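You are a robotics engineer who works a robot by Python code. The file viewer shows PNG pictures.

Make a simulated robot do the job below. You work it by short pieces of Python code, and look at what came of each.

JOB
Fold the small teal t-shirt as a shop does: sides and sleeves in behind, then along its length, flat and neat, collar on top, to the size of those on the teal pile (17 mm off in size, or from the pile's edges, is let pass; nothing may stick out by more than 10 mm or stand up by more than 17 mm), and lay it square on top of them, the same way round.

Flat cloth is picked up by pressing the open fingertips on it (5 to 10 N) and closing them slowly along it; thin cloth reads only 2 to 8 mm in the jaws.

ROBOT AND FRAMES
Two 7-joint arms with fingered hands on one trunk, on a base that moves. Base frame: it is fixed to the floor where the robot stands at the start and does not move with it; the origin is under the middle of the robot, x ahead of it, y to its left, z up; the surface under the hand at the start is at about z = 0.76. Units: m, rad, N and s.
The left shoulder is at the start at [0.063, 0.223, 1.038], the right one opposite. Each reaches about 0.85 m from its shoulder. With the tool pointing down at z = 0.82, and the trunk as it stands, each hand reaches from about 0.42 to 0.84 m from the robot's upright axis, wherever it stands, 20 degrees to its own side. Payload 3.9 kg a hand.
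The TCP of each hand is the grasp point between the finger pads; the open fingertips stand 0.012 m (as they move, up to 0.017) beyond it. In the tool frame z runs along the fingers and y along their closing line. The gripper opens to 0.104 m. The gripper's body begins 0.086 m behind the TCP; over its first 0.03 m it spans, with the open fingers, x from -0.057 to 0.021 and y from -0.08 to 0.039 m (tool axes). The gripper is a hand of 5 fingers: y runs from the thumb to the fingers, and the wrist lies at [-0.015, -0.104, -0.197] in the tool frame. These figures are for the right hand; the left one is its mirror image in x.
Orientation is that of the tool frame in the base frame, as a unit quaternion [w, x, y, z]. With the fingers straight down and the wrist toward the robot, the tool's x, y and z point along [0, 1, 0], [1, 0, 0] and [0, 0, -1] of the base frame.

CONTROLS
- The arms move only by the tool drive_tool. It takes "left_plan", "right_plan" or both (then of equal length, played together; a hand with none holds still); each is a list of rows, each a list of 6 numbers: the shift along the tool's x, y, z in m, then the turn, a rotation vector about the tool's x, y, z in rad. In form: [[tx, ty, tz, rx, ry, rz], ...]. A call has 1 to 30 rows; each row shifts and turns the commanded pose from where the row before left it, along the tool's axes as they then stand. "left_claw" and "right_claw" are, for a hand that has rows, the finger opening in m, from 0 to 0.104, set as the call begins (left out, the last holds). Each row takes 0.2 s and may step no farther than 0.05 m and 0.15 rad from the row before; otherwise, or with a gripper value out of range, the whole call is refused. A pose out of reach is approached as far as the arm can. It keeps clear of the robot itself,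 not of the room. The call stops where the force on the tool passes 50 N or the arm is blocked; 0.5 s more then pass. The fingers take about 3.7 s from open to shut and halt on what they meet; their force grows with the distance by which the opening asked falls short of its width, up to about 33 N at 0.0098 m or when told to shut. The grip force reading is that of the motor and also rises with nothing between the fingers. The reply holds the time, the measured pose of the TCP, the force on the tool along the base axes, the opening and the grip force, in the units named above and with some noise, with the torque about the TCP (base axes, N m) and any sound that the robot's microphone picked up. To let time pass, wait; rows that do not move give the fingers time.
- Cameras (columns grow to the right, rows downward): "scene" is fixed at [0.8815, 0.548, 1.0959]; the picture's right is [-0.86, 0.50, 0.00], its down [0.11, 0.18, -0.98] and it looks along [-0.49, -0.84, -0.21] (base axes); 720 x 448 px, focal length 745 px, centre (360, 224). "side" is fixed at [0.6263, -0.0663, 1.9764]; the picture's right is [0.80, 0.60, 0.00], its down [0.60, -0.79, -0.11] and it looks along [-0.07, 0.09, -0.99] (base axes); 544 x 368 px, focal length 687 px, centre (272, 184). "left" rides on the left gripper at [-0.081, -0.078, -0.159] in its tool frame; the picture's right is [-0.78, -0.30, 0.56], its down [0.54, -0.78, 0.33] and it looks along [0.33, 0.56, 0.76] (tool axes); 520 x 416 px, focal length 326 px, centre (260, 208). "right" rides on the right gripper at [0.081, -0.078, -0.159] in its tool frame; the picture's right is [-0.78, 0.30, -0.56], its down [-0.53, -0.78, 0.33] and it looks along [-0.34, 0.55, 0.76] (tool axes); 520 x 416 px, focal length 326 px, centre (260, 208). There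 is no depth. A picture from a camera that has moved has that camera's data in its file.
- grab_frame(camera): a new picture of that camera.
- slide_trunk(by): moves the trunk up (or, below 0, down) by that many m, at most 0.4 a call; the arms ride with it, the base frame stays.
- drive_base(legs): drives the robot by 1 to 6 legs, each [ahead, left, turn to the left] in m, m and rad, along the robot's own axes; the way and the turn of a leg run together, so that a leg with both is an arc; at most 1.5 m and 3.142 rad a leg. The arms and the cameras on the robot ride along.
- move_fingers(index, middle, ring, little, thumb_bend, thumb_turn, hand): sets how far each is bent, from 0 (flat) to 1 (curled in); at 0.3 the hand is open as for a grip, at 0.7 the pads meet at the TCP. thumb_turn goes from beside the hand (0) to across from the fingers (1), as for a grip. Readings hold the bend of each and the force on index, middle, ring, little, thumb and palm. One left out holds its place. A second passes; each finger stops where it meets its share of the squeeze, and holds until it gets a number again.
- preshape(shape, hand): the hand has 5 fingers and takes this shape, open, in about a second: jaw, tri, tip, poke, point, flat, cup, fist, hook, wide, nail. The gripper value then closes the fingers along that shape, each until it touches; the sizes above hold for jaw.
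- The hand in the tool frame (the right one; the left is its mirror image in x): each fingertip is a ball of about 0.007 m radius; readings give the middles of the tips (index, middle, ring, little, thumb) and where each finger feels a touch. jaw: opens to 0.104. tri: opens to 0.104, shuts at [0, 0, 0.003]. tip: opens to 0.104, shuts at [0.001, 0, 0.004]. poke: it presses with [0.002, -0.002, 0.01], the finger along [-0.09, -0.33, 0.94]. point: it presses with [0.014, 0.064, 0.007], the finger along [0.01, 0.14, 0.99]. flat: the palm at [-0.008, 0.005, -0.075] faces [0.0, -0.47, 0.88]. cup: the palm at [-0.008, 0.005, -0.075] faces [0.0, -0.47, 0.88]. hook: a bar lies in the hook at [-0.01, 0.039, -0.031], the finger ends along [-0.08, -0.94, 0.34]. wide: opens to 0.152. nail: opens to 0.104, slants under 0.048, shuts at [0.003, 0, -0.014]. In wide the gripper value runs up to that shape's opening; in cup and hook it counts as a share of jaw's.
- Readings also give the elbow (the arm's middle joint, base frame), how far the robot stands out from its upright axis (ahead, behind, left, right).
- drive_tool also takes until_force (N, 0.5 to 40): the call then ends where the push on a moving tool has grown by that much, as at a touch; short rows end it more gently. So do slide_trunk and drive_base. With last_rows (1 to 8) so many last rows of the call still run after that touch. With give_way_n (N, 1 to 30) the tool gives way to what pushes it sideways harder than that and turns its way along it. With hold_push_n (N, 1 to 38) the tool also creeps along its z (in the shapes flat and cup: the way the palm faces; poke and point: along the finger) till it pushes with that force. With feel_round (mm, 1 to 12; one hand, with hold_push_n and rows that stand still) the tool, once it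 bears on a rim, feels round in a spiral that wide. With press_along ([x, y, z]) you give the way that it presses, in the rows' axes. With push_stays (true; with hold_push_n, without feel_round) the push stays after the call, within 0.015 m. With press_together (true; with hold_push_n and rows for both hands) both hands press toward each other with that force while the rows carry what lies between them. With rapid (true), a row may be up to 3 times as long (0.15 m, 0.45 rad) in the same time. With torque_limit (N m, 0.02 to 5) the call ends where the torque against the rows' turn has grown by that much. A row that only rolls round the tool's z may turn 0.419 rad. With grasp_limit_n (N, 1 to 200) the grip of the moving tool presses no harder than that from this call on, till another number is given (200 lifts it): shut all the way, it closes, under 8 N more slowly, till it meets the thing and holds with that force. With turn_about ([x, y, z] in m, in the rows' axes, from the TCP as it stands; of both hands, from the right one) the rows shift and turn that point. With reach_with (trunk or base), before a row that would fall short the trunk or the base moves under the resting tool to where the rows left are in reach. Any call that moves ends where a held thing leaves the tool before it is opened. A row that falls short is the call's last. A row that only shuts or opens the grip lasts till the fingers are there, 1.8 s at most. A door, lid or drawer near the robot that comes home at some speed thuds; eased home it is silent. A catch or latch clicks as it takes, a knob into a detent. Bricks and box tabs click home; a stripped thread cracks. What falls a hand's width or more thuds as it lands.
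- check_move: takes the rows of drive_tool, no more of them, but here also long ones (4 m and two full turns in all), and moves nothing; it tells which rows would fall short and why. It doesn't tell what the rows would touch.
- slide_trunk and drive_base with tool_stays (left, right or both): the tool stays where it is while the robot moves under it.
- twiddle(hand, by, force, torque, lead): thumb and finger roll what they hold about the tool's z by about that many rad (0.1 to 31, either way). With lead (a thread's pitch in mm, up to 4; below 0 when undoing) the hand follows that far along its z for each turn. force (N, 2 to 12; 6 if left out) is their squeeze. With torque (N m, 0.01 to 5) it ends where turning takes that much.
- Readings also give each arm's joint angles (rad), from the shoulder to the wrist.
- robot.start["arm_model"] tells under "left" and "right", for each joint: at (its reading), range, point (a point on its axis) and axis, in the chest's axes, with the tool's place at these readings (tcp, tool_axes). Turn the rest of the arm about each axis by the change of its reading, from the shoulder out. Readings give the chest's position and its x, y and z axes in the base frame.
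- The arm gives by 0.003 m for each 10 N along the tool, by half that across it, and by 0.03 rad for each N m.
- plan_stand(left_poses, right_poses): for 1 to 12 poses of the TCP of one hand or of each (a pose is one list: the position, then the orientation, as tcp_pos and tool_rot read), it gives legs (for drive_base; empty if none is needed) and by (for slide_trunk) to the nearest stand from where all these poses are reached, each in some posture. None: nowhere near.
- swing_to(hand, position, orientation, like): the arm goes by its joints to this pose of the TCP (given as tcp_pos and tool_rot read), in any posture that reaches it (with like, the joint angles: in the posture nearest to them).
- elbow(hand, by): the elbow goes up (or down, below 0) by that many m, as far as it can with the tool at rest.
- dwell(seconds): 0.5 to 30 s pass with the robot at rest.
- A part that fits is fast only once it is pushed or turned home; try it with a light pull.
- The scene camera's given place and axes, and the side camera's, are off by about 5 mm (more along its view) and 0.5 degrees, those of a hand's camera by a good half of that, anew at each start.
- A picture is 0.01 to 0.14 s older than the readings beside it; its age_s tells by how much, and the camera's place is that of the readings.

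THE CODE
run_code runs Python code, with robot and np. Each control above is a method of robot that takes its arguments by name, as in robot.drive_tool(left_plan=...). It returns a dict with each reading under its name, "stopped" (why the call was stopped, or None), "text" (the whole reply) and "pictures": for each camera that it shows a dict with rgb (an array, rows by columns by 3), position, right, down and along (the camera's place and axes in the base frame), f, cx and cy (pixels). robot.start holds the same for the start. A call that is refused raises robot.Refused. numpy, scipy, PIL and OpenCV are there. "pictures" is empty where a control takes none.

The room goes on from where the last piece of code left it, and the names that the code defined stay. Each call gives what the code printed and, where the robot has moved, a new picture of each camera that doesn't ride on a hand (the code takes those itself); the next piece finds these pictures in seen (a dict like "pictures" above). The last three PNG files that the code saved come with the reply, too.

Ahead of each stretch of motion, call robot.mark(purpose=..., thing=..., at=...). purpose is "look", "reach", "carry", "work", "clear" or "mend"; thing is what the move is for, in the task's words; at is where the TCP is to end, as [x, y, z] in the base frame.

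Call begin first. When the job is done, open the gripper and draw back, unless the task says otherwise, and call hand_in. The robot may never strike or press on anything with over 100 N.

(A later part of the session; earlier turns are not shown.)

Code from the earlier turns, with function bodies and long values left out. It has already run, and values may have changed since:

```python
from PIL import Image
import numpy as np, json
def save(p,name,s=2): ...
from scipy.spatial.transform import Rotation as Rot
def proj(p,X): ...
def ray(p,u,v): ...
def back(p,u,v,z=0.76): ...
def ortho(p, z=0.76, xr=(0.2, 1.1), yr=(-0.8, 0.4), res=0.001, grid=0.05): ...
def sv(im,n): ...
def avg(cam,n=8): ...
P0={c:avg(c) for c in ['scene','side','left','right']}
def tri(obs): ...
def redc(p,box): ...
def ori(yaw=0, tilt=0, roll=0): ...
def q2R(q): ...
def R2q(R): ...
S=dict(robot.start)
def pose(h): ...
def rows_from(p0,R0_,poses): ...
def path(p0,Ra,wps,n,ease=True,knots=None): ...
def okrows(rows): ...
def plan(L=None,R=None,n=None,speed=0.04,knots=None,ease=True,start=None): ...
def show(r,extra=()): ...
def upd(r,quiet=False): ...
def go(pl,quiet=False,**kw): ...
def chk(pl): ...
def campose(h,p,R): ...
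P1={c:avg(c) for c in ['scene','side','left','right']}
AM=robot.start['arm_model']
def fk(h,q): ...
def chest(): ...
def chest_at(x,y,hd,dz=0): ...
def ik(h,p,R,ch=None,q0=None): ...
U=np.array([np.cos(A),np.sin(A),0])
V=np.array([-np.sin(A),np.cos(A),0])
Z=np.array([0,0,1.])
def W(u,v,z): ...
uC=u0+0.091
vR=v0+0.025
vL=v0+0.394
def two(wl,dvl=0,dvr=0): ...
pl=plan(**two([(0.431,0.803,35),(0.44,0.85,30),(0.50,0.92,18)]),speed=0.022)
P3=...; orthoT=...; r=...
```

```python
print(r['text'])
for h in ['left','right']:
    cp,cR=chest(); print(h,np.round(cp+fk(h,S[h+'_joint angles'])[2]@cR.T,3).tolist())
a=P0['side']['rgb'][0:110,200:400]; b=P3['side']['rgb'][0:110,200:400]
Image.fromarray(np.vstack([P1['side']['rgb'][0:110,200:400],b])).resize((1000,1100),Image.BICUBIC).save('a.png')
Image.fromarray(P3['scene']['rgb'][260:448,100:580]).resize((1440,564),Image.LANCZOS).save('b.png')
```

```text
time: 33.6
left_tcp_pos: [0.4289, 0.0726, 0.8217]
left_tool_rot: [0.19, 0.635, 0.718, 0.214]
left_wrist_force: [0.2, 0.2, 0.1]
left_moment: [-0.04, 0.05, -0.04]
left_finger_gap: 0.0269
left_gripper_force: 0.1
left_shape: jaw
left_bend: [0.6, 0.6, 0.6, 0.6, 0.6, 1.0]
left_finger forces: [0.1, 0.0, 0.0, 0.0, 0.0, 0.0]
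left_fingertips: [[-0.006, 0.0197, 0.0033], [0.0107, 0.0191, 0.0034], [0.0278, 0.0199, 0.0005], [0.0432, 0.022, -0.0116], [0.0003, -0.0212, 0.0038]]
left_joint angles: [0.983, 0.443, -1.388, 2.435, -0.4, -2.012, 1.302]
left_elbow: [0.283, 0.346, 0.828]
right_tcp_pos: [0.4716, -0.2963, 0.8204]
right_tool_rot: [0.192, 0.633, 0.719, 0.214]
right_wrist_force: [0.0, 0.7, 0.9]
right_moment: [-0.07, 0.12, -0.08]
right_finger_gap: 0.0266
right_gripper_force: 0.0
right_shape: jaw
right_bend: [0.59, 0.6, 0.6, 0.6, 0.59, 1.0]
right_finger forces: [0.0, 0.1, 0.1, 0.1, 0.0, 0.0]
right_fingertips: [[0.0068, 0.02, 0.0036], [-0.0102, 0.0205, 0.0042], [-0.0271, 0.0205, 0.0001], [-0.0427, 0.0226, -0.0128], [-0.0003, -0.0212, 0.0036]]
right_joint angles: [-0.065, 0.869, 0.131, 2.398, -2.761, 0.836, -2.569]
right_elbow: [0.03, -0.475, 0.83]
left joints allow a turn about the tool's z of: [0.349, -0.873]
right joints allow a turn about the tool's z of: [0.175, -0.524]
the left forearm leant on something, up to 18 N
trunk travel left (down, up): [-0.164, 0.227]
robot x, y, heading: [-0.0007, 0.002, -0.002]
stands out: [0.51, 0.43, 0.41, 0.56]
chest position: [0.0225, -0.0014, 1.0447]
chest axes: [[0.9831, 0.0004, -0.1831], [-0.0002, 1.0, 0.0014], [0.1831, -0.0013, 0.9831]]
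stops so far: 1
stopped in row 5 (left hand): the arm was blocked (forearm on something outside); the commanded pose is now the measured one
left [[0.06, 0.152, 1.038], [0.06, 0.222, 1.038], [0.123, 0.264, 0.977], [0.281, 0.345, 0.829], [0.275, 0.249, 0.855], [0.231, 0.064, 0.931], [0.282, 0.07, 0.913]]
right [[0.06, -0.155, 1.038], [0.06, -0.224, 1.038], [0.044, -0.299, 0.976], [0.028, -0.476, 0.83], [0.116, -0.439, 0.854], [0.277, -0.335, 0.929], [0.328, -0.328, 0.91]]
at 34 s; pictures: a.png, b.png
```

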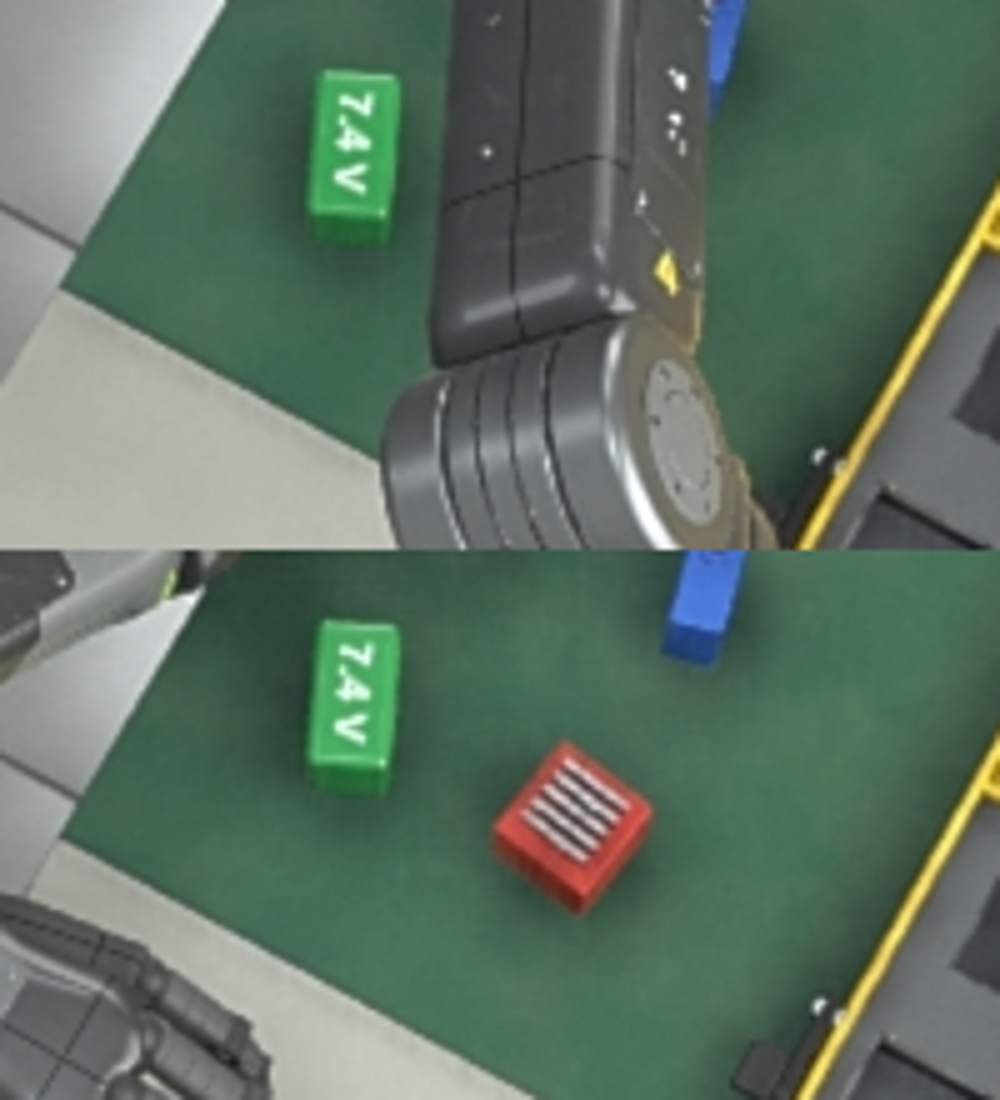

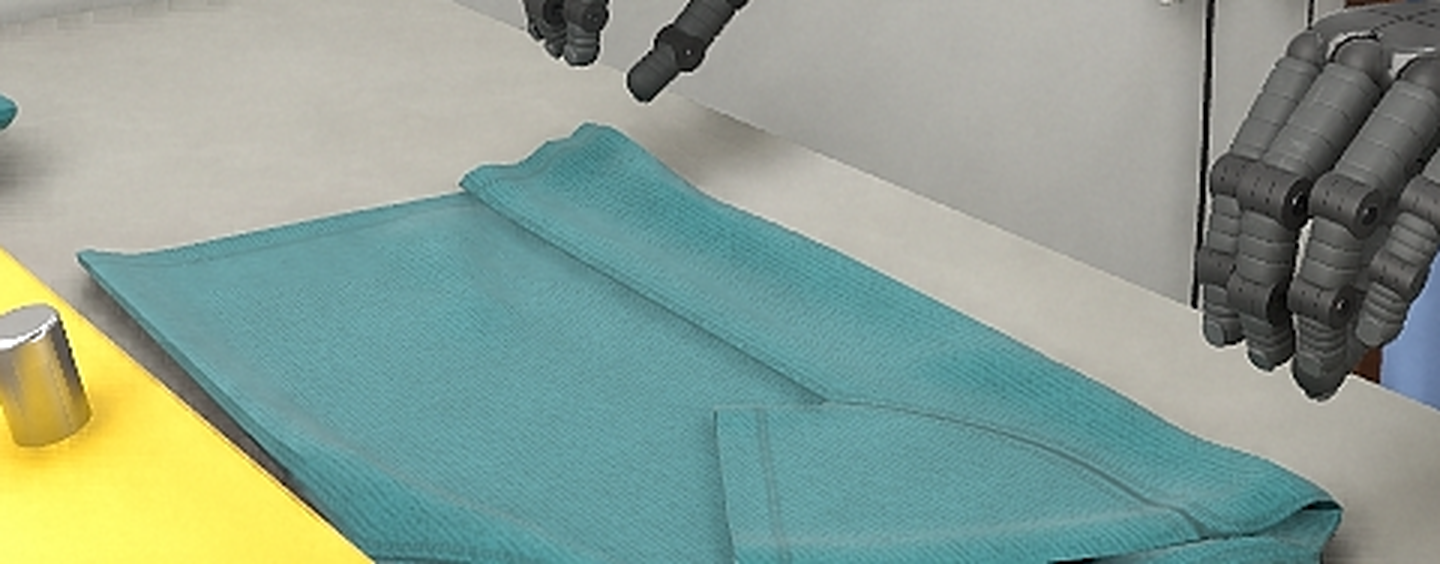

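```python
def jac(h,q):
    p,R,_=fk(h,q); J=np.zeros((6,7))
    for i in range(7):
        d=np.zeros(7); d[i]=1e-5; p2,R2,_=fk(h,q+d); J[:3,i]=(p2-p)/1e-5; J[3:,i]=Rot.from_matrix(R2@R.T).as_rotvec()/1e-5
    return p,R,J
def track(h,poses,q0=None,ch=None,verbose=True,every=1):
    cp,cR=ch or chest(); q=np.array(q0 if q0 is not None else S[h+'_joint angles'],float); rg=np.array(AM[h]['range']); out=[]
    for k,(p,R) in enumerate(poses):
        pt=cR.T@(np.array(p)-cp); Rt=cR.T@R.as_matrix()
        for it in range(8):
            a,B,J=jac(h,q); e=np.r_[pt-a,Rot.from_matrix(Rt@B.T).as_rotvec()]
            free=np.ones(7,bool)
            for _ in range(3):
                Jf=J*free; dq=Jf.T@np.linalg.solve(Jf@Jf.T+1e-4*np.eye(6),e)
                bad=((q+dq<rg[:,0])&(dq<0))|((q+dq>rg[:,1])&(dq>0))
                if not (bad&free).any(): break
                free&=~bad
            dq*=min(1,0.3/(np.abs(dq).max()+1e-9)); q=np.clip(q+dq,rg[:,0],rg[:,1])
        a,B,pts=fk(h,q); err=np.linalg.norm(pt-a)+0.3*Rot.from_matrix(Rt@B.T).magnitude(); pts=cp+pts@cR.T
        out.append((q.copy(),err,pts))
        if verbose and (k%every==0 or k==len(poses)-1): print(h,k,np.round(q,2),'err %.3f'%err,'elb',np.round(pts[3],3),'wr',np.round(pts[5],3))
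    return out
# calibrate on the way already gone
for h,v,q0 in (('left',vL,[1.443,0.403,-1.292,1.398,0.689,-1.349,1.096]),('right',vR,[1.538,0.684,-1.395,1.173,-2.005,0.939,-2.7])):
    pp=(W(uC,v,0.774),ori(7)); q=q0
    for wl in ([(0.70,0.93,15)],[(0.76,1.04,32),(0.825,1.135,46)],[(0.58,0.915,41)],[(0.445,0.786,35)],[(0.434,0.82,33)]):
        ps=path(*pp,[(W(u,v,z),ori(7,t)) for u,z,t in wl],10); o=track(h,ps,q,every=100,verbose=False); q=o[-1][0]; pp=ps[-1]; print(h,np.round(q,2),np.round(o[-1][2][3],3))
print('candidates')
for wp in ([(W(0.47,0.0,0.85),ori(-12,15))],[(W(0.50,0.02,0.84),ori(7,10))],[(W(0.45,0.02,0.83),ori(-15,20))],[(W(0.55,0.0,0.90),ori(-10,10))]):
    track('left',path(*pose('left'),wp,6),every=1); print()
print(tri([(P3['scene'],127,344.5),(P3['right'],244,194.5)])[0]@np.array([U,V,Z]).T)
print(tri([(P3['side'],373.5,266),(P3['left'],345,122)])[0]@np.array([U,V,Z]).T)
print(tri([(P3['side'],324,289.5),(P3['left'],404,96),(P3['right'],74,64)])[0]@np.array([U,V,Z]).T)
```

```text
left [ 1.65  0.41 -1.23  1.45  0.63 -1.41  1.07] [0.367 0.335 1.013]
left [ 1.88  0.24 -1.23  0.97  0.33 -0.97  1.01] [0.379 0.28  1.087]
left [ 1.46  0.55 -1.41  2.13 -0.01 -1.69  1.46] [0.338 0.377 0.959]
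left [ 1.18  0.48 -1.69  2.34 -0.32 -1.98  1.62] [0.31  0.357 0.875]
left [ 0.97  0.44 -1.38  2.42 -0.4  -2.    1.3 ] [0.279 0.343 0.826]
right [ 1.71  0.71 -1.31  1.24 -2.05  0.94 -2.67] [ 0.32  -0.424  1.033]
right [ 1.92  0.37 -1.23  0.58 -1.98  0.48 -3.  ] [ 0.366 -0.324  1.097]
right [ 0.96  1.09 -0.74  2.02 -2.83  0.77 -2.16] [ 0.186 -0.508  0.931]
right [-0.06  0.79  0.05  2.3  -2.86  0.71 -2.6 ] [ 0.024 -0.458  0.81 ]
right [-0.04  0.88  0.11  2.38 -2.76  0.84 -2.56] [ 0.033 -0.477  0.831]
candidates
left 0 [ 0.99  0.46 -1.35  2.43 -0.32 -1.97  1.29] err 0.000 elb [0.282 0.35  0.833] wr [0.24  0.068 0.938]
left 1 [ 1.01  0.48 -1.27  2.43 -0.17 -1.92  1.25] err 0.000 elb [0.285 0.356 0.841] wr [0.254 0.077 0.955]
left 2 [ 1.04  0.5  -1.18  2.42  0.   -1.85  1.2 ] err 0.000 elb [0.29  0.363 0.851] wr [0.272 0.086 0.973]
left 3 [ 1.08  0.51 -1.1   2.39  0.17 -1.79  1.14] err 0.000 elb [0.294 0.368 0.861] wr [0.293 0.094 0.991]
left 4 [ 1.1   0.52 -1.04  2.35  0.31 -1.74  1.09] err 0.000 elb [0.299 0.371 0.87 ] wr [0.311 0.101 1.006]
left 5 [ 1.12  0.53 -1.01  2.32  0.39 -1.72  1.05] err 0.000 elb [0.301 0.372 0.874] wr [0.321 0.104 1.013]

left 0 [ 0.99  0.45 -1.33  2.42 -0.32 -2.    1.29] err 0.000 elb [0.282 0.346 0.832] wr [0.244 0.065 0.939]
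left 1 [ 1.01  0.44 -1.24  2.39 -0.18 -1.98  1.27] err 0.000 elb [0.287 0.345 0.837] wr [0.265 0.068 0.956]
left 2 [ 1.03  0.43 -1.13  2.34 -0.02 -1.97  1.23] err 0.000 elb [0.294 0.343 0.843] wr [0.291 0.071 0.976]
left 3 [ 1.05  0.42 -1.04  2.28  0.12 -1.96  1.19] err 0.000 elb [0.3   0.34  0.849] wr [0.318 0.074 0.994]
left 4 [ 1.08  0.4  -0.98  2.21  0.22 -1.96  1.16] err 0.000 elb [0.307 0.336 0.855] wr [0.343 0.077 1.009]
left 5 [ 1.09  0.4  -0.94  2.17  0.27 -1.96  1.14] err 0.000 elb [0.31  0.333 0.858] wr [0.356 0.079 1.016]

left 0 [ 0.99  0.47 -1.36  2.44 -0.34 -1.96  1.29] err 0.000 elb [0.279 0.353 0.833] wr [0.237 0.071 0.935]
left 1 [ 1.    0.52 -1.31  2.46 -0.22 -1.89  1.27] err 0.000 elb [0.277 0.367 0.841] wr [0.245 0.085 0.944]
left 2 [ 1.02  0.57 -1.25  2.47 -0.08 -1.79  1.24] err 0.000 elb [0.275 0.384 0.851] wr [0.256 0.1   0.956]
left 3 [ 1.04  0.63 -1.19  2.47  0.07 -1.69  1.2 ] err 0.000 elb [0.273 0.399 0.863] wr [0.269 0.115 0.966]
left 4 [ 1.06  0.67 -1.14  2.46  0.2  -1.61  1.15] err 0.000 elb [0.271 0.411 0.873] wr [0.281 0.126 0.975]
left 5 [ 1.07  0.69 -1.12  2.45  0.26 -1.56  1.13] err 0.000 elb [0.27  0.417 0.879] wr [0.288 0.132 0.98 ]

left 0 [ 1.01  0.46 -1.31  2.42 -0.28 -1.97  1.28] err 0.000 elb [0.285 0.349 0.837] wr [0.249 0.069 0.945]
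left 1 [ 1.06  0.47 -1.18  2.38 -0.07 -1.9   1.22] err 0.000 elb [0.295 0.355 0.852] wr [0.28  0.078 0.973]
left 2 [ 1.12  0.48 -1.06  2.31  0.16 -1.83  1.13] err 0.000 elb [0.306 0.357 0.87 ] wr [0.318 0.087 1.006]
left 3 [ 1.19  0.47 -0.96  2.19  0.37 -1.76  1.03] err 0.000 elb [0.318 0.356 0.888] wr [0.358 0.096 1.037]
left 4 [ 1.25  0.46 -0.9   2.07  0.52 -1.72  0.93] err 0.000 elb [0.329 0.352 0.904] wr [0.394 0.102 1.063]
left 5 [ 1.28  0.44 -0.87  2.    0.59 -1.71  0.88] err 0.000 elb [0.335 0.348 0.912] wr [0.413 0.106 1.076]

[ 0.65997817 -0.3858779   0.7725588 ]
[ 0.77054755 -0.06179732  0.76320794]
[ 0.71512078 -0.13741861  0.76286604]
at 34 s; pictures: none, as the robot has not moved
```

```python
def chT(ub,vb,hd,dz=0):
    p=W(ub,vb,0); return chest_at(p[0],p[1],7+hd,dz)
def oT(yaw=0,tilt=0,roll=0): return ori(7+yaw,tilt,roll)
MT=np.array([U,V,Z])
def summ(h,o):
    q=np.array([x[0] for x in o]); rg=np.array(AM[h]['range']); mar=np.minimum(q-rg[:,0],rg[:,1]-q).min(0)
    el=np.array([MT@x[2][3] for x in o]); 
    return '%s err %.3f minmargin j%d %.2f q4min %.2f elb zmin %.3f (u %.2f) v[%.2f,%.2f]'%(h[0],max(x[1] for x in o),mar.argmin()+1,mar.min(),q[:,3].min(),el[:,2].min(),el[el[:,2].argmin(),0],el[:,1].min(),el[:,1].max())
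def simseq(h,start,q0,wps,ch,n=8):
    o=[];pp=start;q=q0
    for w in wps:
        ps=path(*pp,[w],n,ease=False); oo=track(h,ps,q,ch,verbose=False); q=oo[-1][0]; pp=ps[-1]; o+=oo
    return o,pp,q
def carry_pose(h,q,ch):
    p,R,_=fk(h,q); return ch[0]+ch[1]@p,Rot.from_matrix(ch[1]@R)
oL,_,qL=simseq('left',pose('left'),S['left_joint angles'],[(W(0.55,0.0,0.90),oT(-15,10))],chest())
oR,_,qR=simseq('right',pose('right'),S['right_joint angles'],[(W(0.55,-0.33,0.90),oT(0,10))],chest())
print(summ('left',oL),summ('right',oR),qR.round(2))
for ub,vb,hd in [(0,0,-7),(0,-0.10,-7),(0,-0.15,-7),(0,-0.15,0),(0.03,-0.15,0),(0.03,-0.15,-7)]:
    ch=chT(ub,vb,hd); print(ub,vb,hd)
    o,pp,q=simseq('left',carry_pose('left',qL,ch),qL,[(W(0.75,-0.06,0.775),oT(0,0)),(W(0.62,-0.06,0.90),oT(0,15)),(W(0.465,-0.06,0.795),oT(0,30)),(W(0.455,-0.06,0.85),oT(0,25))],ch); print('  b',summ('left',o),q.round(2))
    o,pp,q=simseq('right',carry_pose('right',qR,ch),qR,[(W(0.65,-0.365,0.78),oT(0,-20)),(W(0.61,-0.365,0.82),oT(0,10)),(W(0.555,-0.365,0.79),oT(0,35)),(W(0.545,-0.365,0.85),oT(0,30))],ch); print('  b',summ('right',o),q.round(2))
```

```text
l err 0.000 minmargin j6 0.05 q4min 2.00 elb zmin 0.839 (u 0.33) v[0.30,0.31] r err 0.000 minmargin j4 0.15 q4min 1.90 elb zmin 0.838 (u 0.00) v[-0.50,-0.47] [ 1.05  0.74 -0.44  1.9  -2.39  1.53 -2.68]
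0 0 -7
  b l err 0.000 minmargin j6 0.01 q4min 0.55 elb zmin 0.782 (u 0.29) v[0.13,0.29] [ 0.83  0.02 -1.03  2.19 -0.46 -1.99  0.89]
  b r err 0.003 minmargin j7 0.01 q4min 0.74 elb zmin 0.815 (u 0.08) v[-0.54,-0.40] [ 0.57  0.89 -0.27  2.05 -2.61  0.95 -2.61]
0 -0.1 -7
  b l err 0.000 minmargin j6 0.01 q4min 0.92 elb zmin 0.804 (u 0.30) v[0.12,0.24] [ 0.86  0.39 -0.98  2.45 -0.2  -2.    1.01]
  b r err 0.097 minmargin j5 0.05 q4min 0.87 elb zmin 0.831 (u 0.18) v[-0.62,-0.43] [ 0.88  1.01 -0.77  2.16 -2.81  1.08 -2.13]
0 -0.15 -7
  b l err 0.014 minmargin j4 0.01 q4min 1.01 elb zmin 0.833 (u 0.27) v[0.11,0.25] [ 0.96  0.64 -1.03  2.5  -0.01 -1.9   1.2 ]
  b r err 0.119 minmargin j5 0.02 q4min 0.89 elb zmin 0.812 (u 0.15) v[-0.66,-0.46] [ 1.61  0.93 -1.58  2.17 -2.85  1.17 -1.7 ]
0 -0.15 0
  b l err 0.000 minmargin j4 0.06 q4min 0.77 elb zmin 0.827 (u 0.25) v[0.09,0.24] [ 1.    0.53 -1.07  2.46  0.   -1.87  1.15]
  b r err 0.120 minmargin j5 0.02 q4min 1.10 elb zmin 0.838 (u 0.23) v[-0.67,-0.48] [ 1.66  1.12 -1.63  2.27 -2.84  1.18 -1.66]
0.03 -0.15 0
  b l err 0.011 minmargin j4 0.01 q4min 1.02 elb zmin 0.823 (u 0.27) v[0.12,0.24] [ 0.99  0.51 -1.12  2.51 -0.05 -1.94  1.17]
  b r err 0.121 minmargin j5 0.00 q4min 1.29 elb zmin 0.836 (u 0.24) v[-0.68,-0.50] [ 1.21  1.12 -1.14  2.38 -2.86  1.29 -1.83]
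0.03 -0.15 -7
  b l err 0.037 minmargin j4 0.00 q4min 1.21 elb zmin 0.800 (u 0.31) v[0.13,0.24] [ 0.78  0.49 -0.92  2.51 -0.18 -1.93  1.01]
  b r err 0.112 minmargin j5 0.00 q4min 1.12 elb zmin 0.830 (u 0.23) v[-0.67,-0.48] [ 1.57  0.97 -1.54  2.28 -2.86  1.24 -1.7 ]
at 34 s; pictures: none, as the robot has not moved
```

```python
qRf=qR+np.array([0,0,0,0,np.pi,-2*qR[5],np.pi]); print(qRf, fk('right',qRf)[0],fk('right',qR)[0])
qRf=np.array([1.45,0.6,-1.1,1.9,0.7,-1.5,1.0])
for ub,vb,hd,dz in [(0,-0.15,0,0),(0,-0.15,-7,0),(-0.02,-0.16,0,0),(0,-0.16,0,0.04)]:
    ch=chT(ub,vb,hd,dz); print(ub,vb,hd,dz)
    o,ppL,q1=simseq('left',carry_pose('left',qL,ch),qL,[(W(0.75,-0.06,0.775),oT(-10,0)),(W(0.62,-0.06,0.90),oT(-10,8)),(W(0.465,-0.06,0.79),oT(-10,15)),(W(0.46,-0.06,0.87),oT(-20,10))],ch); print('  b',summ('left',o),q1.round(2))
    o,ppR,q2=simseq('right',carry_pose('right',qRf,ch),qRf,[(W(0.65,-0.365,0.78),oT(0,-20)),(W(0.61,-0.365,0.82),oT(0,10)),(W(0.555,-0.365,0.79),oT(0,35)),(W(0.545,-0.365,0.87),oT(0,30))],ch); print('  b',summ('right',o),q2.round(2))
    for yw in (90,70):
      for uL,uR in ((0.58,0.45),(0.45,0.58)):
        o,_,q=simseq('left',ppL,q1,[(W(uL,-0.365,0.83),oT(-yw,-15)),(W(uL,-0.365,0.78),oT(-yw,-15)),(W(uL,-0.17,0.95),oT(-yw,0)),(W(uL,0.03,0.80),oT(-yw,25))],ch); a=summ('left',o)
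        o,_,q=simseq('right',ppR,q2,[(W(uR,-0.365,0.83),oT(yw,20)),(W(uR,-0.365,0.78),oT(yw,20)),(W(uR,-0.17,0.95),oT(yw,0)),(W(uR,0.03,0.80),oT(yw,-20))],ch)
        print('    c',yw,uL,a,'|',summ('right',o))
```

```text
[ 1.05155218  0.73744512 -0.44482995  1.89822553  0.75586409 -1.53448768
  0.45896774] [ 0.58067631 -0.25938999 -0.03884705] [ 0.58048306 -0.25942739 -0.0387194 ]
0 -0.15 0 0
  b l err 0.000 minmargin j4 0.16 q4min 0.77 elb zmin 0.842 (u 0.25) v[0.10,0.26] [ 1.13  0.64 -0.84  2.34  0.68 -1.66  0.88]
  b r err 0.000 minmargin j4 0.22 q4min 1.10 elb zmin 0.900 (u 0.20) v[-0.64,-0.51] [ 1.13  1.03 -1.04  2.29  0.24 -1.27  1.23]
    c 90 0.58 l err 0.071 minmargin j2 0.06 q4min 0.43 elb zmin 0.895 (u 0.31) v[-0.06,0.28] | r err 0.000 minmargin j2 0.21 q4min 1.16 elb zmin 0.959 (u 0.19) v[-0.69,-0.29]
    c 90 0.45 l err 0.000 minmargin j2 0.10 q4min 1.08 elb zmin 0.847 (u 0.19) v[-0.04,0.31] | r err 0.049 minmargin j2 0.02 q4min 0.39 elb zmin 0.951 (u 0.30) v[-0.67,-0.23]
    c 70 0.58 l err 0.058 minmargin j2 0.00 q4min 0.44 elb zmin 0.893 (u 0.32) v[-0.07,0.30] | r err 0.000 minmargin j4 0.21 q4min 1.23 elb zmin 0.955 (u 0.19) v[-0.69,-0.30]
    c 70 0.45 l err 0.000 minmargin j2 0.12 q4min 1.18 elb zmin 0.851 (u 0.14) v[-0.04,0.33] | r err 0.043 minmargin j2 0.09 q4min 0.56 elb zmin 0.951 (u 0.25) v[-0.67,-0.25]
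0 -0.15 -7 0
  b l err 0.000 minmargin j4 0.06 q4min 1.00 elb zmin 0.851 (u 0.27) v[0.12,0.26] [ 1.06  0.8  -0.76  2.44  0.7  -1.68  0.94]
  b r err 0.000 minmargin j4 0.32 q4min 0.89 elb zmin 0.880 (u 0.18) v[-0.63,-0.49] [ 1.19  0.84 -1.09  2.19  0.25 -1.25  1.15]
    c 90 0.58 l err 0.005 minmargin j2 0.04 q4min 0.32 elb zmin 0.897 (u 0.33) v[-0.11,0.30] | r err 0.000 minmargin j2 0.03 q4min 0.99 elb zmin 0.939 (u 0.18) v[-0.69,-0.28]
    c 90 0.45 l err 0.000 minmargin j4 0.15 q4min 1.25 elb zmin 0.867 (u 0.19) v[-0.04,0.32] | r err 0.106 minmargin j2 0.02 q4min 0.41 elb zmin 0.938 (u 0.19) v[-0.67,-0.28]
    c 70 0.58 l err 0.000 minmargin j2 0.09 q4min 0.54 elb zmin 0.859 (u 0.25) v[-0.09,0.29] | r err 0.000 minmargin j2 0.06 q4min 1.07 elb zmin 0.935 (u 0.18) v[-0.69,-0.29]
    c 70 0.45 l err 0.000 minmargin j4 0.15 q4min 1.33 elb zmin 0.879 (u 0.24) v[-0.03,0.35] | r err 0.066 minmargin j2 0.01 q4min 0.51 elb zmin 0.935 (u 0.19) v[-0.66,-0.27]
-0.02 -0.16 0 0
  b l err 0.000 minmargin j4 0.22 q4min 0.55 elb zmin 0.847 (u 0.23) v[0.07,0.26] [ 1.14  0.67 -0.83  2.28  0.7  -1.59  0.83]
  b r err 0.000 minmargin j4 0.29 q4min 0.96 elb zmin 0.894 (u 0.19) v[-0.64,-0.50] [ 1.16  0.97 -1.06  2.22  0.24 -1.27  1.21]
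    c 90 0.58 l err 0.055 minmargin j2 0.07 q4min 0.38 elb zmin 0.899 (u 0.29) v[-0.06,0.25] | r err 0.000 minmargin j2 0.15 q4min 1.02 elb zmin 0.952 (u 0.19) v[-0.69,-0.28]
    c 90 0.45 l err 0.000 minmargin j2 0.12 q4min 1.03 elb zmin 0.853 (u 0.19) v[-0.05,0.29] | r err 0.080 minmargin j2 0.02 q4min 0.27 elb zmin 0.950 (u 0.20) v[-0.67,-0.24]
    c 70 0.58 l err 0.053 minmargin j2 0.12 q4min 0.56 elb zmin 0.898 (u 0.29) v[-0.05,0.30] | r err 0.000 minmargin j2 0.18 q4min 1.09 elb zmin 0.948 (u 0.19) v[-0.69,-0.29]
    c 70 0.45 l err 0.000 minmargin j2 0.13 q4min 1.13 elb zmin 0.853 (u 0.14) v[-0.04,0.32] | r err 0.065 minmargin j2 0.13 q4min 0.53 elb zmin 0.946 (u 0.20) v[-0.67,-0.28]
0 -0.16 0 0.04
  b l err 0.000 minmargin j4 0.17 q4min 0.72 elb zmin 0.870 (u 0.23) v[0.09,0.27] [ 1.03  0.71 -0.89  2.34  0.59 -1.54  0.87]
  b r err 0.000 minmargin j4 0.26 q4min 1.07 elb zmin 0.918 (u 0.20) v[-0.65,-0.51] [ 1.04  0.99 -1.08  2.26  0.1  -1.24  1.27]
    c 90 0.58 l err 0.059 minmargin j2 0.10 q4min 0.50 elb zmin 0.919 (u 0.29) v[-0.05,0.25] | r err 0.000 minmargin j2 0.16 q4min 1.10 elb zmin 0.980 (u 0.19) v[-0.70,-0.29]
    c 90 0.45 l err 0.000 minmargin j2 0.15 q4min 1.10 elb zmin 0.894 (u 0.18) v[-0.04,0.31] | r err 0.058 minmargin j2 0.12 q4min 0.53 elb zmin 0.978 (u 0.20) v[-0.68,-0.27]
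    c 70 0.58 l err 0.058 minmargin j2 0.04 q4min 0.50 elb zmin 0.917 (u 0.29) v[-0.07,0.29] | r err 0.000 minmargin j2 0.18 q4min 1.17 elb zmin 0.975 (u 0.19) v[-0.70,-0.29]
    c 70 0.45 l err 0.000 minmargin j2 0.16 q4min 1.19 elb zmin 0.904 (u 0.13) v[-0.03,0.33] | r err 0.045 minmargin j2 0.02 q4min 0.44 elb zmin 0.973 (u 0.20) v[-0.68,-0.24]
at 34 s; pictures: none, as the robot has not moved
```

```python
wL=[(W(0.455,0.025,0.845),oT(-18,20)),(W(0.58,0.06,0.93),oT(-15,5))]; wR=[(W(0.47,-0.34,0.86),oT(0,25)),(W(0.56,-0.25,0.97),oT(0,15))]
pl=plan(L=wL,R=wR,speed=0.03); n=len(pl['left_plan'])
o=track('left',path(*pose('left'),wL,n)); o2=track('right',path(*pose('right'),wR,n),every=4)
r=chk(pl)
```

```text
left 0 [ 0.98  0.46 -1.37  2.44 -0.35 -1.98  1.3 ] err 0.000 elb [0.279 0.35  0.831] wr [0.235 0.069 0.933]
left 1 [ 0.99  0.49 -1.33  2.46 -0.27 -1.94  1.28] err 0.000 elb [0.279 0.359 0.836] wr [0.24  0.078 0.941]
left 2 [ 1.    0.53 -1.27  2.47 -0.16 -1.88  1.25] err 0.000 elb [0.278 0.37  0.843] wr [0.248 0.089 0.952]
left 3 [ 1.02  0.56 -1.22  2.48 -0.04 -1.82  1.23] err 0.000 elb [0.278 0.381 0.852] wr [0.258 0.1   0.964]
left 4 [ 1.04  0.6  -1.16  2.47  0.08 -1.76  1.19] err 0.000 elb [0.278 0.391 0.862] wr [0.27  0.111 0.976]
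left 5 [ 1.07  0.63 -1.1   2.46  0.21 -1.7   1.15] err 0.000 elb [0.278 0.401 0.872] wr [0.283 0.122 0.989]
left 6 [ 1.1   0.64 -1.05  2.43  0.32 -1.68  1.12] err 0.000 elb [0.282 0.404 0.88 ] wr [0.296 0.127 1.002]
left 7 [ 1.13  0.64 -1.01  2.39  0.41 -1.69  1.1 ] err 0.000 elb [0.289 0.403 0.889] wr [0.312 0.129 1.016]
left 8 [ 1.18  0.63 -0.97  2.33  0.5  -1.69  1.06] err 0.000 elb [0.296 0.402 0.899] wr [0.331 0.133 1.033]
left 9 [ 1.22  0.63 -0.93  2.26  0.59 -1.69  1.02] err 0.000 elb [0.303 0.401 0.91 ] wr [0.355 0.138 1.05 ]
left 10 [ 1.27  0.62 -0.9   2.16  0.67 -1.69  0.96] err 0.000 elb [0.31  0.399 0.922] wr [0.381 0.144 1.07 ]
left 11 [ 1.33  0.6  -0.87  2.05  0.74 -1.69  0.9 ] err 0.000 elb [0.318 0.395 0.935] wr [0.41  0.151 1.09 ]
left 12 [ 1.38  0.59 -0.85  1.95  0.79 -1.68  0.84] err 0.000 elb [0.326 0.391 0.948] wr [0.436 0.158 1.108]
left 13 [ 1.41  0.57 -0.85  1.89  0.81 -1.68  0.8 ] err 0.000 elb [0.33  0.388 0.955] wr [0.45  0.162 1.117]
right 0 [ 0.    0.89  0.09  2.38 -2.73  0.88 -2.56] err 0.000 elb [ 0.043 -0.48   0.834] wr [ 0.287 -0.333  0.937]
right 4 [ 0.56  0.92 -0.2   2.28 -2.53  1.25 -2.54] err 0.000 elb [ 0.153 -0.483  0.858] wr [ 0.347 -0.308  1.012]
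right 8 [ 0.95  0.76 -0.39  2.14 -2.49  1.51 -2.56] err 0.000 elb [ 0.242 -0.444  0.876] wr [ 0.394 -0.27   1.072]
right 12 [ 1.22  0.57 -0.52  1.96 -2.5   1.69 -2.56] err 0.000 elb [ 0.311 -0.393  0.911] wr [ 0.433 -0.22   1.127]
right 13 [ 1.25  0.55 -0.54  1.94 -2.5   1.7  -2.56] err 0.000 elb [ 0.317 -0.386  0.915] wr [ 0.437 -0.213  1.133]
every row is in reach
left fingertips at the last pose, as now bent (base frame): [[0.588, 0.121, 0.927], [0.59, 0.138, 0.927], [0.592, 0.155, 0.931], [0.595, 0.17, 0.943], [0.548, 0.133, 0.924]]
right fingertips at the last pose, as now bent (base frame): [[0.606, -0.171, 0.97], [0.609, -0.188, 0.97], [0.61, -0.204, 0.974], [0.611, -0.22, 0.988], [0.568, -0.182, 0.961]]
at 34 s; pictures: scene, side
```

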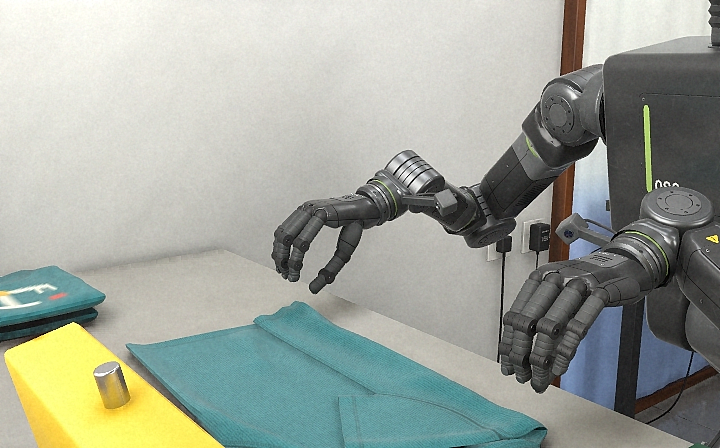

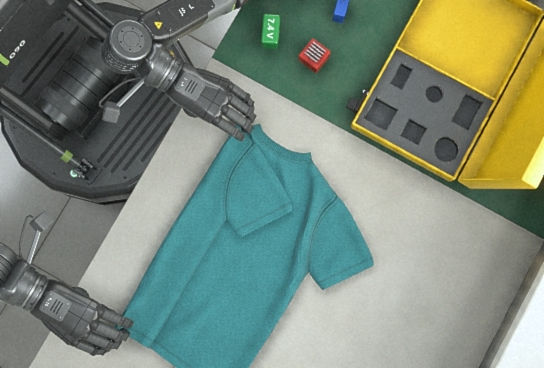

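```python
r=go(pl,left_claw=0.032,right_claw=0.032); print([l for l in r['text'].split('\n') if 'lean' in l or 'stop' in l])
if not r['stopped']:
    robot.mark(purpose='reach',thing='teal t-shirt, far sleeve and hem corner',at=W(0.65,-0.365,0.78).tolist())
    r=upd(robot.drive_base(legs=[[0.014,-0.132,0.0]])); print(r['text'][-600:])
    P4={c:avg(c,6) for c in ['scene','side','left','right']}
    sv(orthoT(P4['side']),'o1.png'); sv(orthoT(P4['left'],z=0.764),'o2.png'); sv(orthoT(P4['right'],z=0.768),'o3.png')
```

```text
stopped None; time 37.3; 
left [0.569, 0.1303, 0.9287] ypr [-8.   5.1 -0.2] F [0.4, 0.0, 0.3] gap 0.0318 grip 0.0 ff [0.0, 0.0, 0.0, 0.0, 0.0, 0.1] elb [0.333, 0.384, 0.946]
right [0.5874, -0.1789, 0.9689] ypr [ 7.  15.  -0.1] F [-0.1, 0.7, 0.5] gap 0.0318 grip 0.0 ff [0.0, 0.0, 0.0, 0.0, 0.0, 0.1] elb [0.315, -0.404, 0.934]
['the left forearm leant on something, up to 40 N', 'stops so far: 1']
stopped None; time 39.1; 
left [0.5832, -0.0018, 0.929] ypr [-8.   4.8  0.1] F [-0.2, -0.1, 0.1] gap 0.0318 grip 0.1 ff [0.0, 0.1, 0.0, 0.0, 0.0, 0.0] elb [0.348, 0.252, 0.947]
right [0.6017, -0.3107, 0.9685] ypr [ 7.  15.  -0.1] F [0.4, 0.4, 1.1] gap 0.0318 grip 0.0 ff [0.0, 0.0, 0.0, 0.1, 0.0, 0.1] elb [0.329, -0.535, 0.934]
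 0.1, 0.0, 0.1]
right_fingertips: [[0.0054, 0.0237, 0.0044], [-0.0109, 0.0228, 0.004], [-0.0276, 0.0231, -0.0003], [-0.0421, 0.0255, -0.0135], [-0.0002, -0.0236, 0.0033]]
right_joint angles: [1.304, 0.623, -0.627, 1.957, -2.436, 1.656, -2.478]
right_elbow: [0.329, -0.535, 0.934]
trunk travel left (down, up): [-0.164, 0.227]
robot x, y, heading: [0.0122, -0.1316, 0.003]
stands out: [0.64, 0.43, 0.46, 0.48]
chest position: [0.0401, -0.1318, 1.0449]
chest axes: [[0.9826, 0.0002, -0.186], [0.0, 1.0, 0.0008], [0.186, -0.0008, 0.9826]]
hardest press of base, trunk or arm so far: 39 N
stops so far: 1
at 39 s; hardest press of base, trunk or arm so far: 39 N; pictures: scene, side, o1.png, o2.png, o3.png
```

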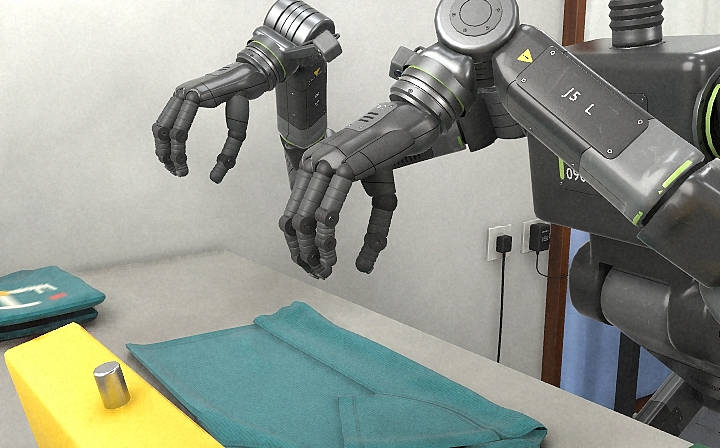

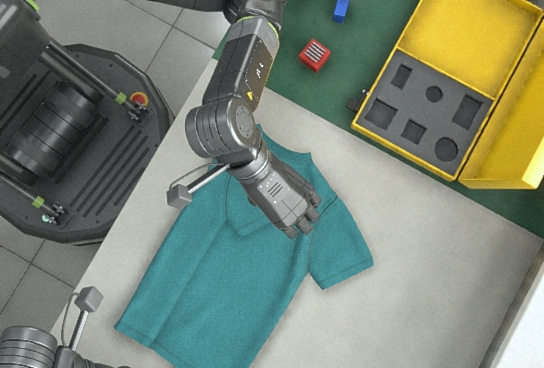

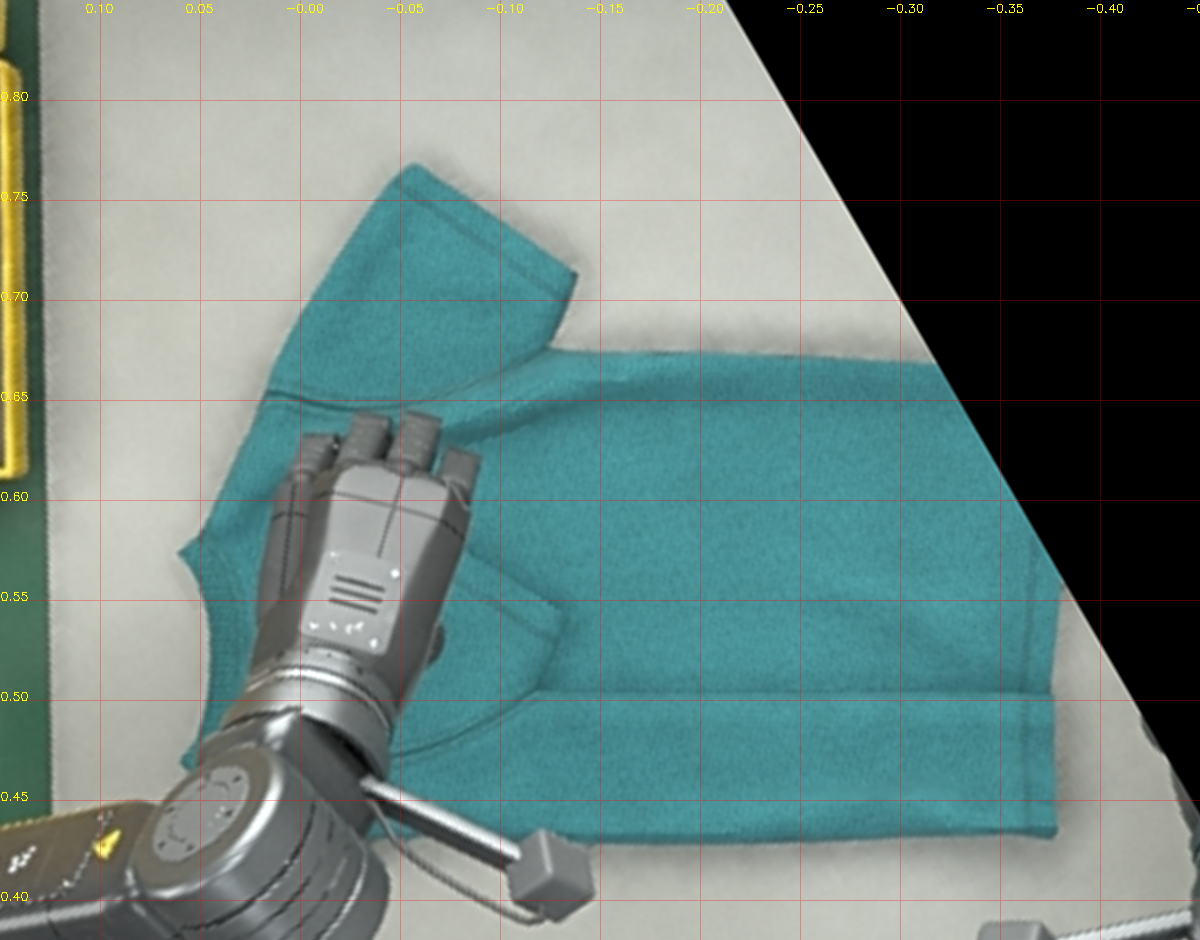

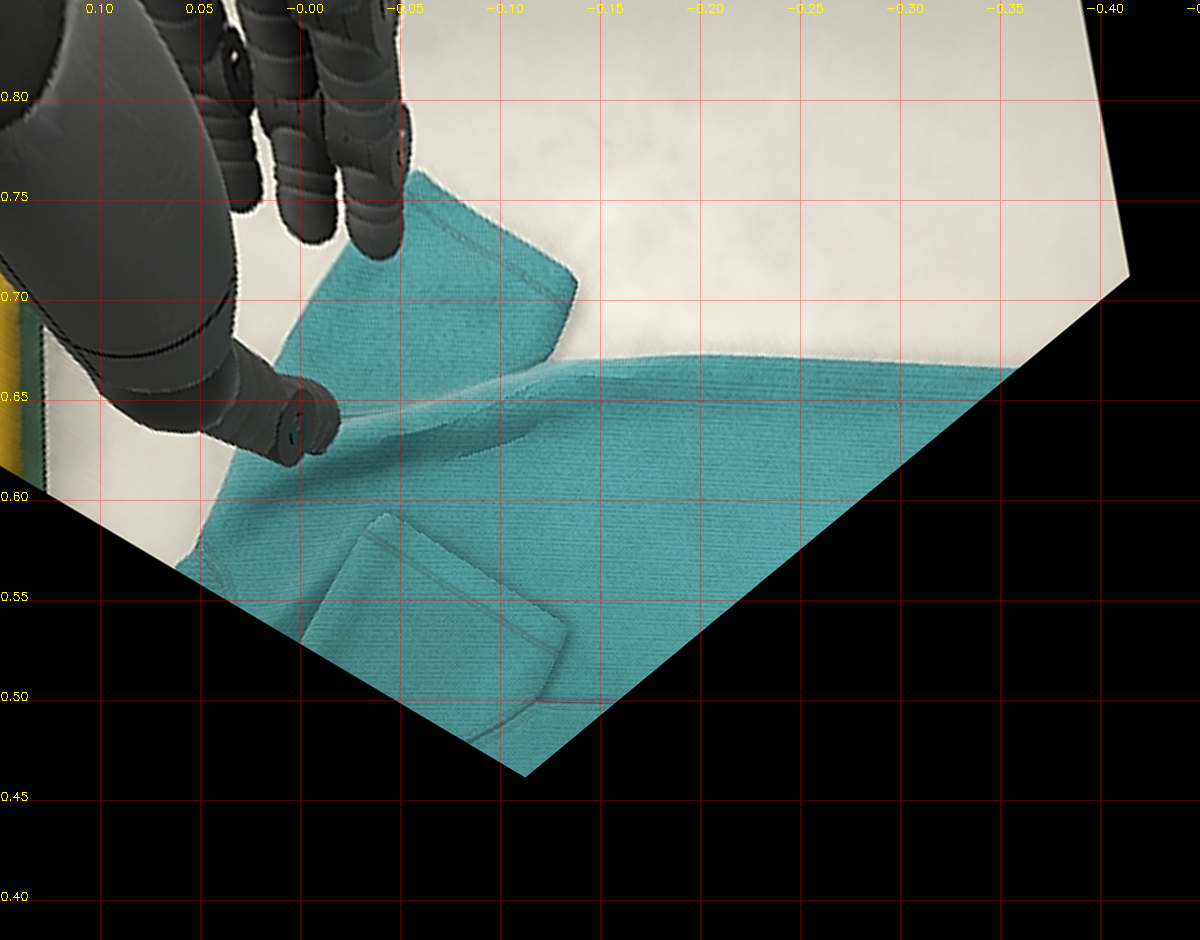

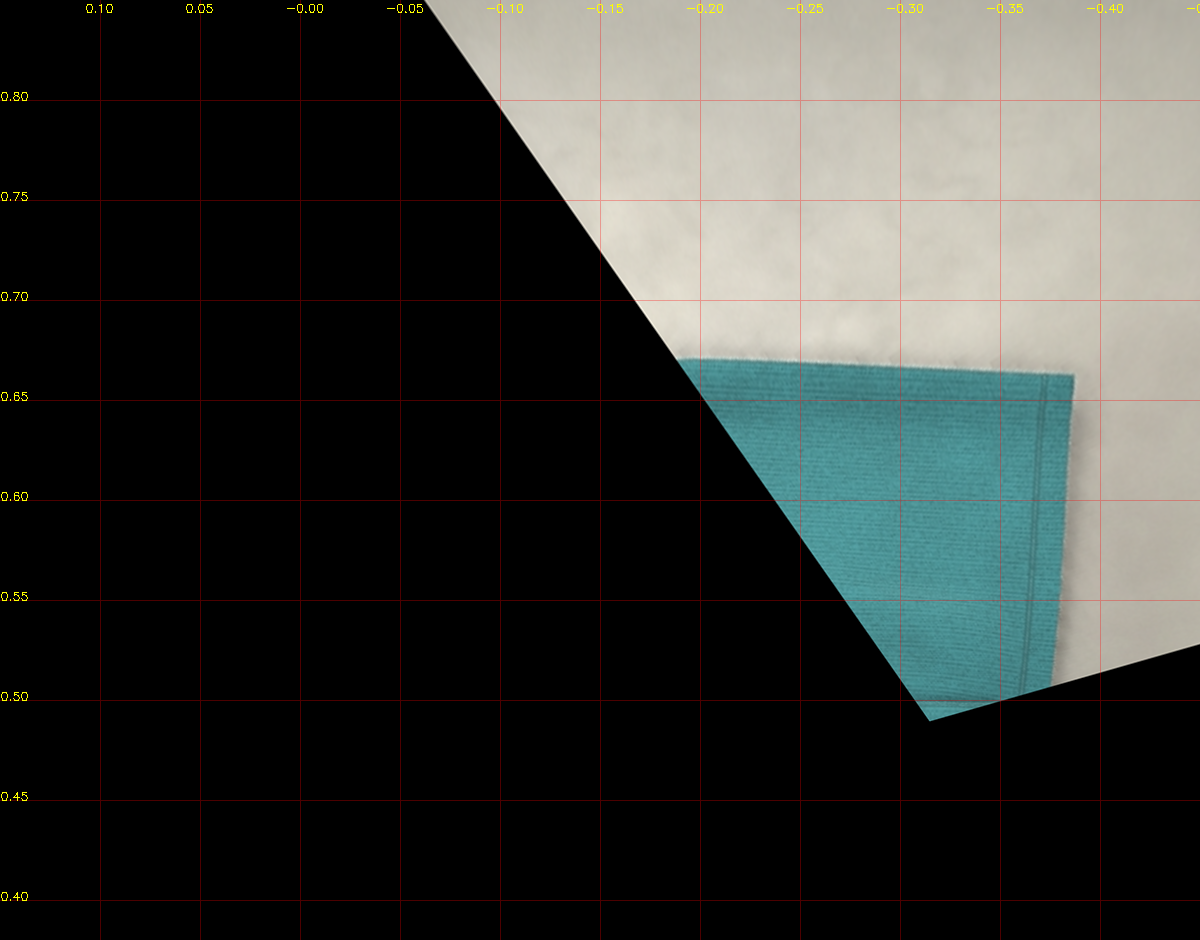

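```python
tp,tR=W(0.63,-0.367,0.95),oT(0,0)
qs,e,pts=ik('right',tp,tR,q0=[1.6,0.62,-1.1,1.7,1.0,-1.6,0.9]); print(qs.round(2),e,(pts@MT.T).round(3)[3])
qn=np.array(S['right_joint angles']); ch=chest()
camT=np.array([0.081,-0.078,-0.159])
for s in np.linspace(0,1,9):
    q=qn+(qs-qn)*s; p,R=carry_pose('right',q,ch); el=ch[0]+ch[1]@fk('right',q)[2][3]
    print(round(s,2),(MT@p).round(3),'cam',(MT@(p+R.apply(camT))).round(3),'elb',(MT@el).round(3))
o,pp,q=simseq('right',(tp,tR),qs,[(W(0.65,-0.365,0.78),oT(0,-20)),(W(0.61,-0.365,0.82),oT(0,10)),(W(0.555,-0.365,0.79),oT(0,35)),(W(0.545,-0.365,0.87),oT(0,30))],ch); print(summ('right',o))
for yw,t in ((-10,15),(-10,25),(-20,15),(-20,25)):
    o,ppL,q1=simseq('left',pose('left'),S['left_joint angles'],[(W(0.75,-0.06,0.775),oT(yw,0)),(W(0.62,-0.06,0.90),oT(yw,8)),(W(0.465,-0.06,0.79),oT(yw,t)),(W(0.47,-0.06,0.87),oT(-25,5))],ch); print(yw,t,summ('left',o),q1.round(2))
```

```text
[ 1.68  0.54 -1.09  1.42  1.02 -1.49  0.64] 1.3086753284383824e-05 [ 0.303 -0.548  1.025]
0.0 [ 0.557 -0.381  0.971] cam [ 0.441 -0.3    1.104] elb [ 0.262 -0.572  0.933]
0.12 [ 0.546 -0.252  1.011] cam [ 0.442 -0.293  1.171] elb [ 0.269 -0.57   0.944]
0.25 [ 0.517 -0.18   1.107] cam [ 0.471 -0.331  1.221] elb [ 0.275 -0.567  0.954]
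0.38 [ 0.525 -0.188  1.218] cam [ 0.527 -0.382  1.216] elb [ 0.282 -0.564  0.965]
0.5 [ 0.588 -0.254  1.28 ] cam [ 0.573 -0.404  1.157] elb [ 0.287 -0.561  0.977]
0.62 [ 0.672 -0.331  1.254] cam [ 0.58  -0.381  1.09 ] elb [ 0.292 -0.557  0.988]
0.75 [ 0.723 -0.38   1.154] cam [ 0.556 -0.335  1.064] elb [ 0.296 -0.554  1.   ]
0.88 [ 0.707 -0.387  1.034] cam [ 0.541 -0.298  1.082] elb [ 0.3   -0.551  1.013]
1.0 [ 0.63  -0.367  0.95 ] cam [ 0.552 -0.286  1.109] elb [ 0.303 -0.548  1.025]
r err 0.000 minmargin j4 0.33 q4min 0.88 elb zmin 0.891 (u 0.17) v[-0.63,-0.48]
-10 15 l err 0.000 minmargin j4 0.11 q4min 0.97 elb zmin 0.855 (u 0.29) v[0.13,0.27] [ 1.17  0.76 -0.82  2.32  0.83 -1.65  0.87]
-10 25 l err 0.000 minmargin j4 0.06 q4min 0.97 elb zmin 0.844 (u 0.27) v[0.13,0.28] [ 1.18  0.76 -0.83  2.32  0.84 -1.64  0.88]
-20 15 l err 0.000 minmargin j4 0.11 q4min 0.94 elb zmin 0.859 (u 0.27) v[0.13,0.29] [ 1.15  0.74 -0.8   2.32  0.82 -1.66  0.85]
-20 25 l err 0.000 minmargin j4 0.06 q4min 0.94 elb zmin 0.847 (u 0.24) v[0.13,0.30] [ 1.14  0.74 -0.79  2.32  0.82 -1.67  0.85]
at 39 s; hardest press of base, trunk or arm so far: 39 N; pictures: none, as the robot has not moved
```

```python
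def swivel(h,q,dz,ch=None):
    ch=ch or chest(); q=np.array(q,float); P_=carry_pose(h,q,ch); z0=(ch[0]+ch[1]@fk(h,q)[2][3])[2]; rg=np.array(AM[h]['range'])
    for it in range(200):
        _,_,J=jac(h,q); n=np.linalg.svd(J)[2][-1]
        z=(ch[0]+ch[1]@fk(h,q)[2][3])[2]; z2=(ch[0]+ch[1]@fk(h,q+1e-3*n)[2][3])[2]
        if abs(z-z0-dz)<0.003: break
        qn=q+0.02*n*np.sign((z2-z)*(z0+dz-z))
        if (qn<rg[:,0]).any() or (qn>rg[:,1]).any(): break
        q=track(h,[P_],qn,ch,verbose=False)[0][0]
    return q
ch=chest()
o,pp0,q0=simseq('left',pose('left'),S['left_joint angles'],[(W(0.741,-0.063,0.80),oT(-10,-3))],ch); print(q0.round(2),o[-1][2][3].round(3))
for dz in (0,0.04,0.07,0.10):
    q=swivel('left',q0,dz)
    o,ppL,q1=simseq('left',pp0,q,[(W(0.741,-0.063,0.775),oT(-10,-3)),(W(0.62,-0.06,0.90),oT(-10,8)),(W(0.475,-0.06,0.79),oT(-10,20)),(W(0.48,-0.06,0.87),oT(-25,5))],ch); print(dz,q.round(2),summ('left',o),q1.round(2))
```

```text
[ 1.41  0.3  -0.91  0.97  0.72 -1.27  0.45] [0.381 0.173 0.943]
0 [ 1.41  0.3  -0.91  0.97  0.72 -1.27  0.45] l err 0.000 minmargin j4 0.11 q4min 0.96 elb zmin 0.851 (u 0.28) v[0.12,0.27] [ 1.18  0.76 -0.83  2.28  0.84 -1.62  0.85]
0.04 [ 1.55  0.37 -1.25  0.97  0.97 -1.15  0.56] l err 0.000 minmargin j4 0.11 q4min 0.96 elb zmin 0.924 (u 0.32) v[0.14,0.30] [ 1.53  0.9  -1.24  2.28  0.93 -1.4   1.04]
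0.07 [ 1.66  0.39 -1.51  0.97  1.15 -1.04  0.62] l err 0.000 minmargin j4 0.11 q4min 0.96 elb zmin 0.974 (u 0.34) v[0.15,0.30] [ 1.8   0.93 -1.55  2.28  0.97 -1.25  1.14]
0.1 [ 1.77  0.38 -1.75  0.97  1.33 -0.94  0.67] l err 0.000 minmargin j4 0.11 q4min 0.96 elb zmin 1.024 (u 0.35) v[0.14,0.30] [ 2.07  0.91 -1.85  2.28  1.   -1.1   1.25]
at 39 s; hardest press of base, trunk or arm so far: 39 N; pictures: none, as the robot has not moved
```

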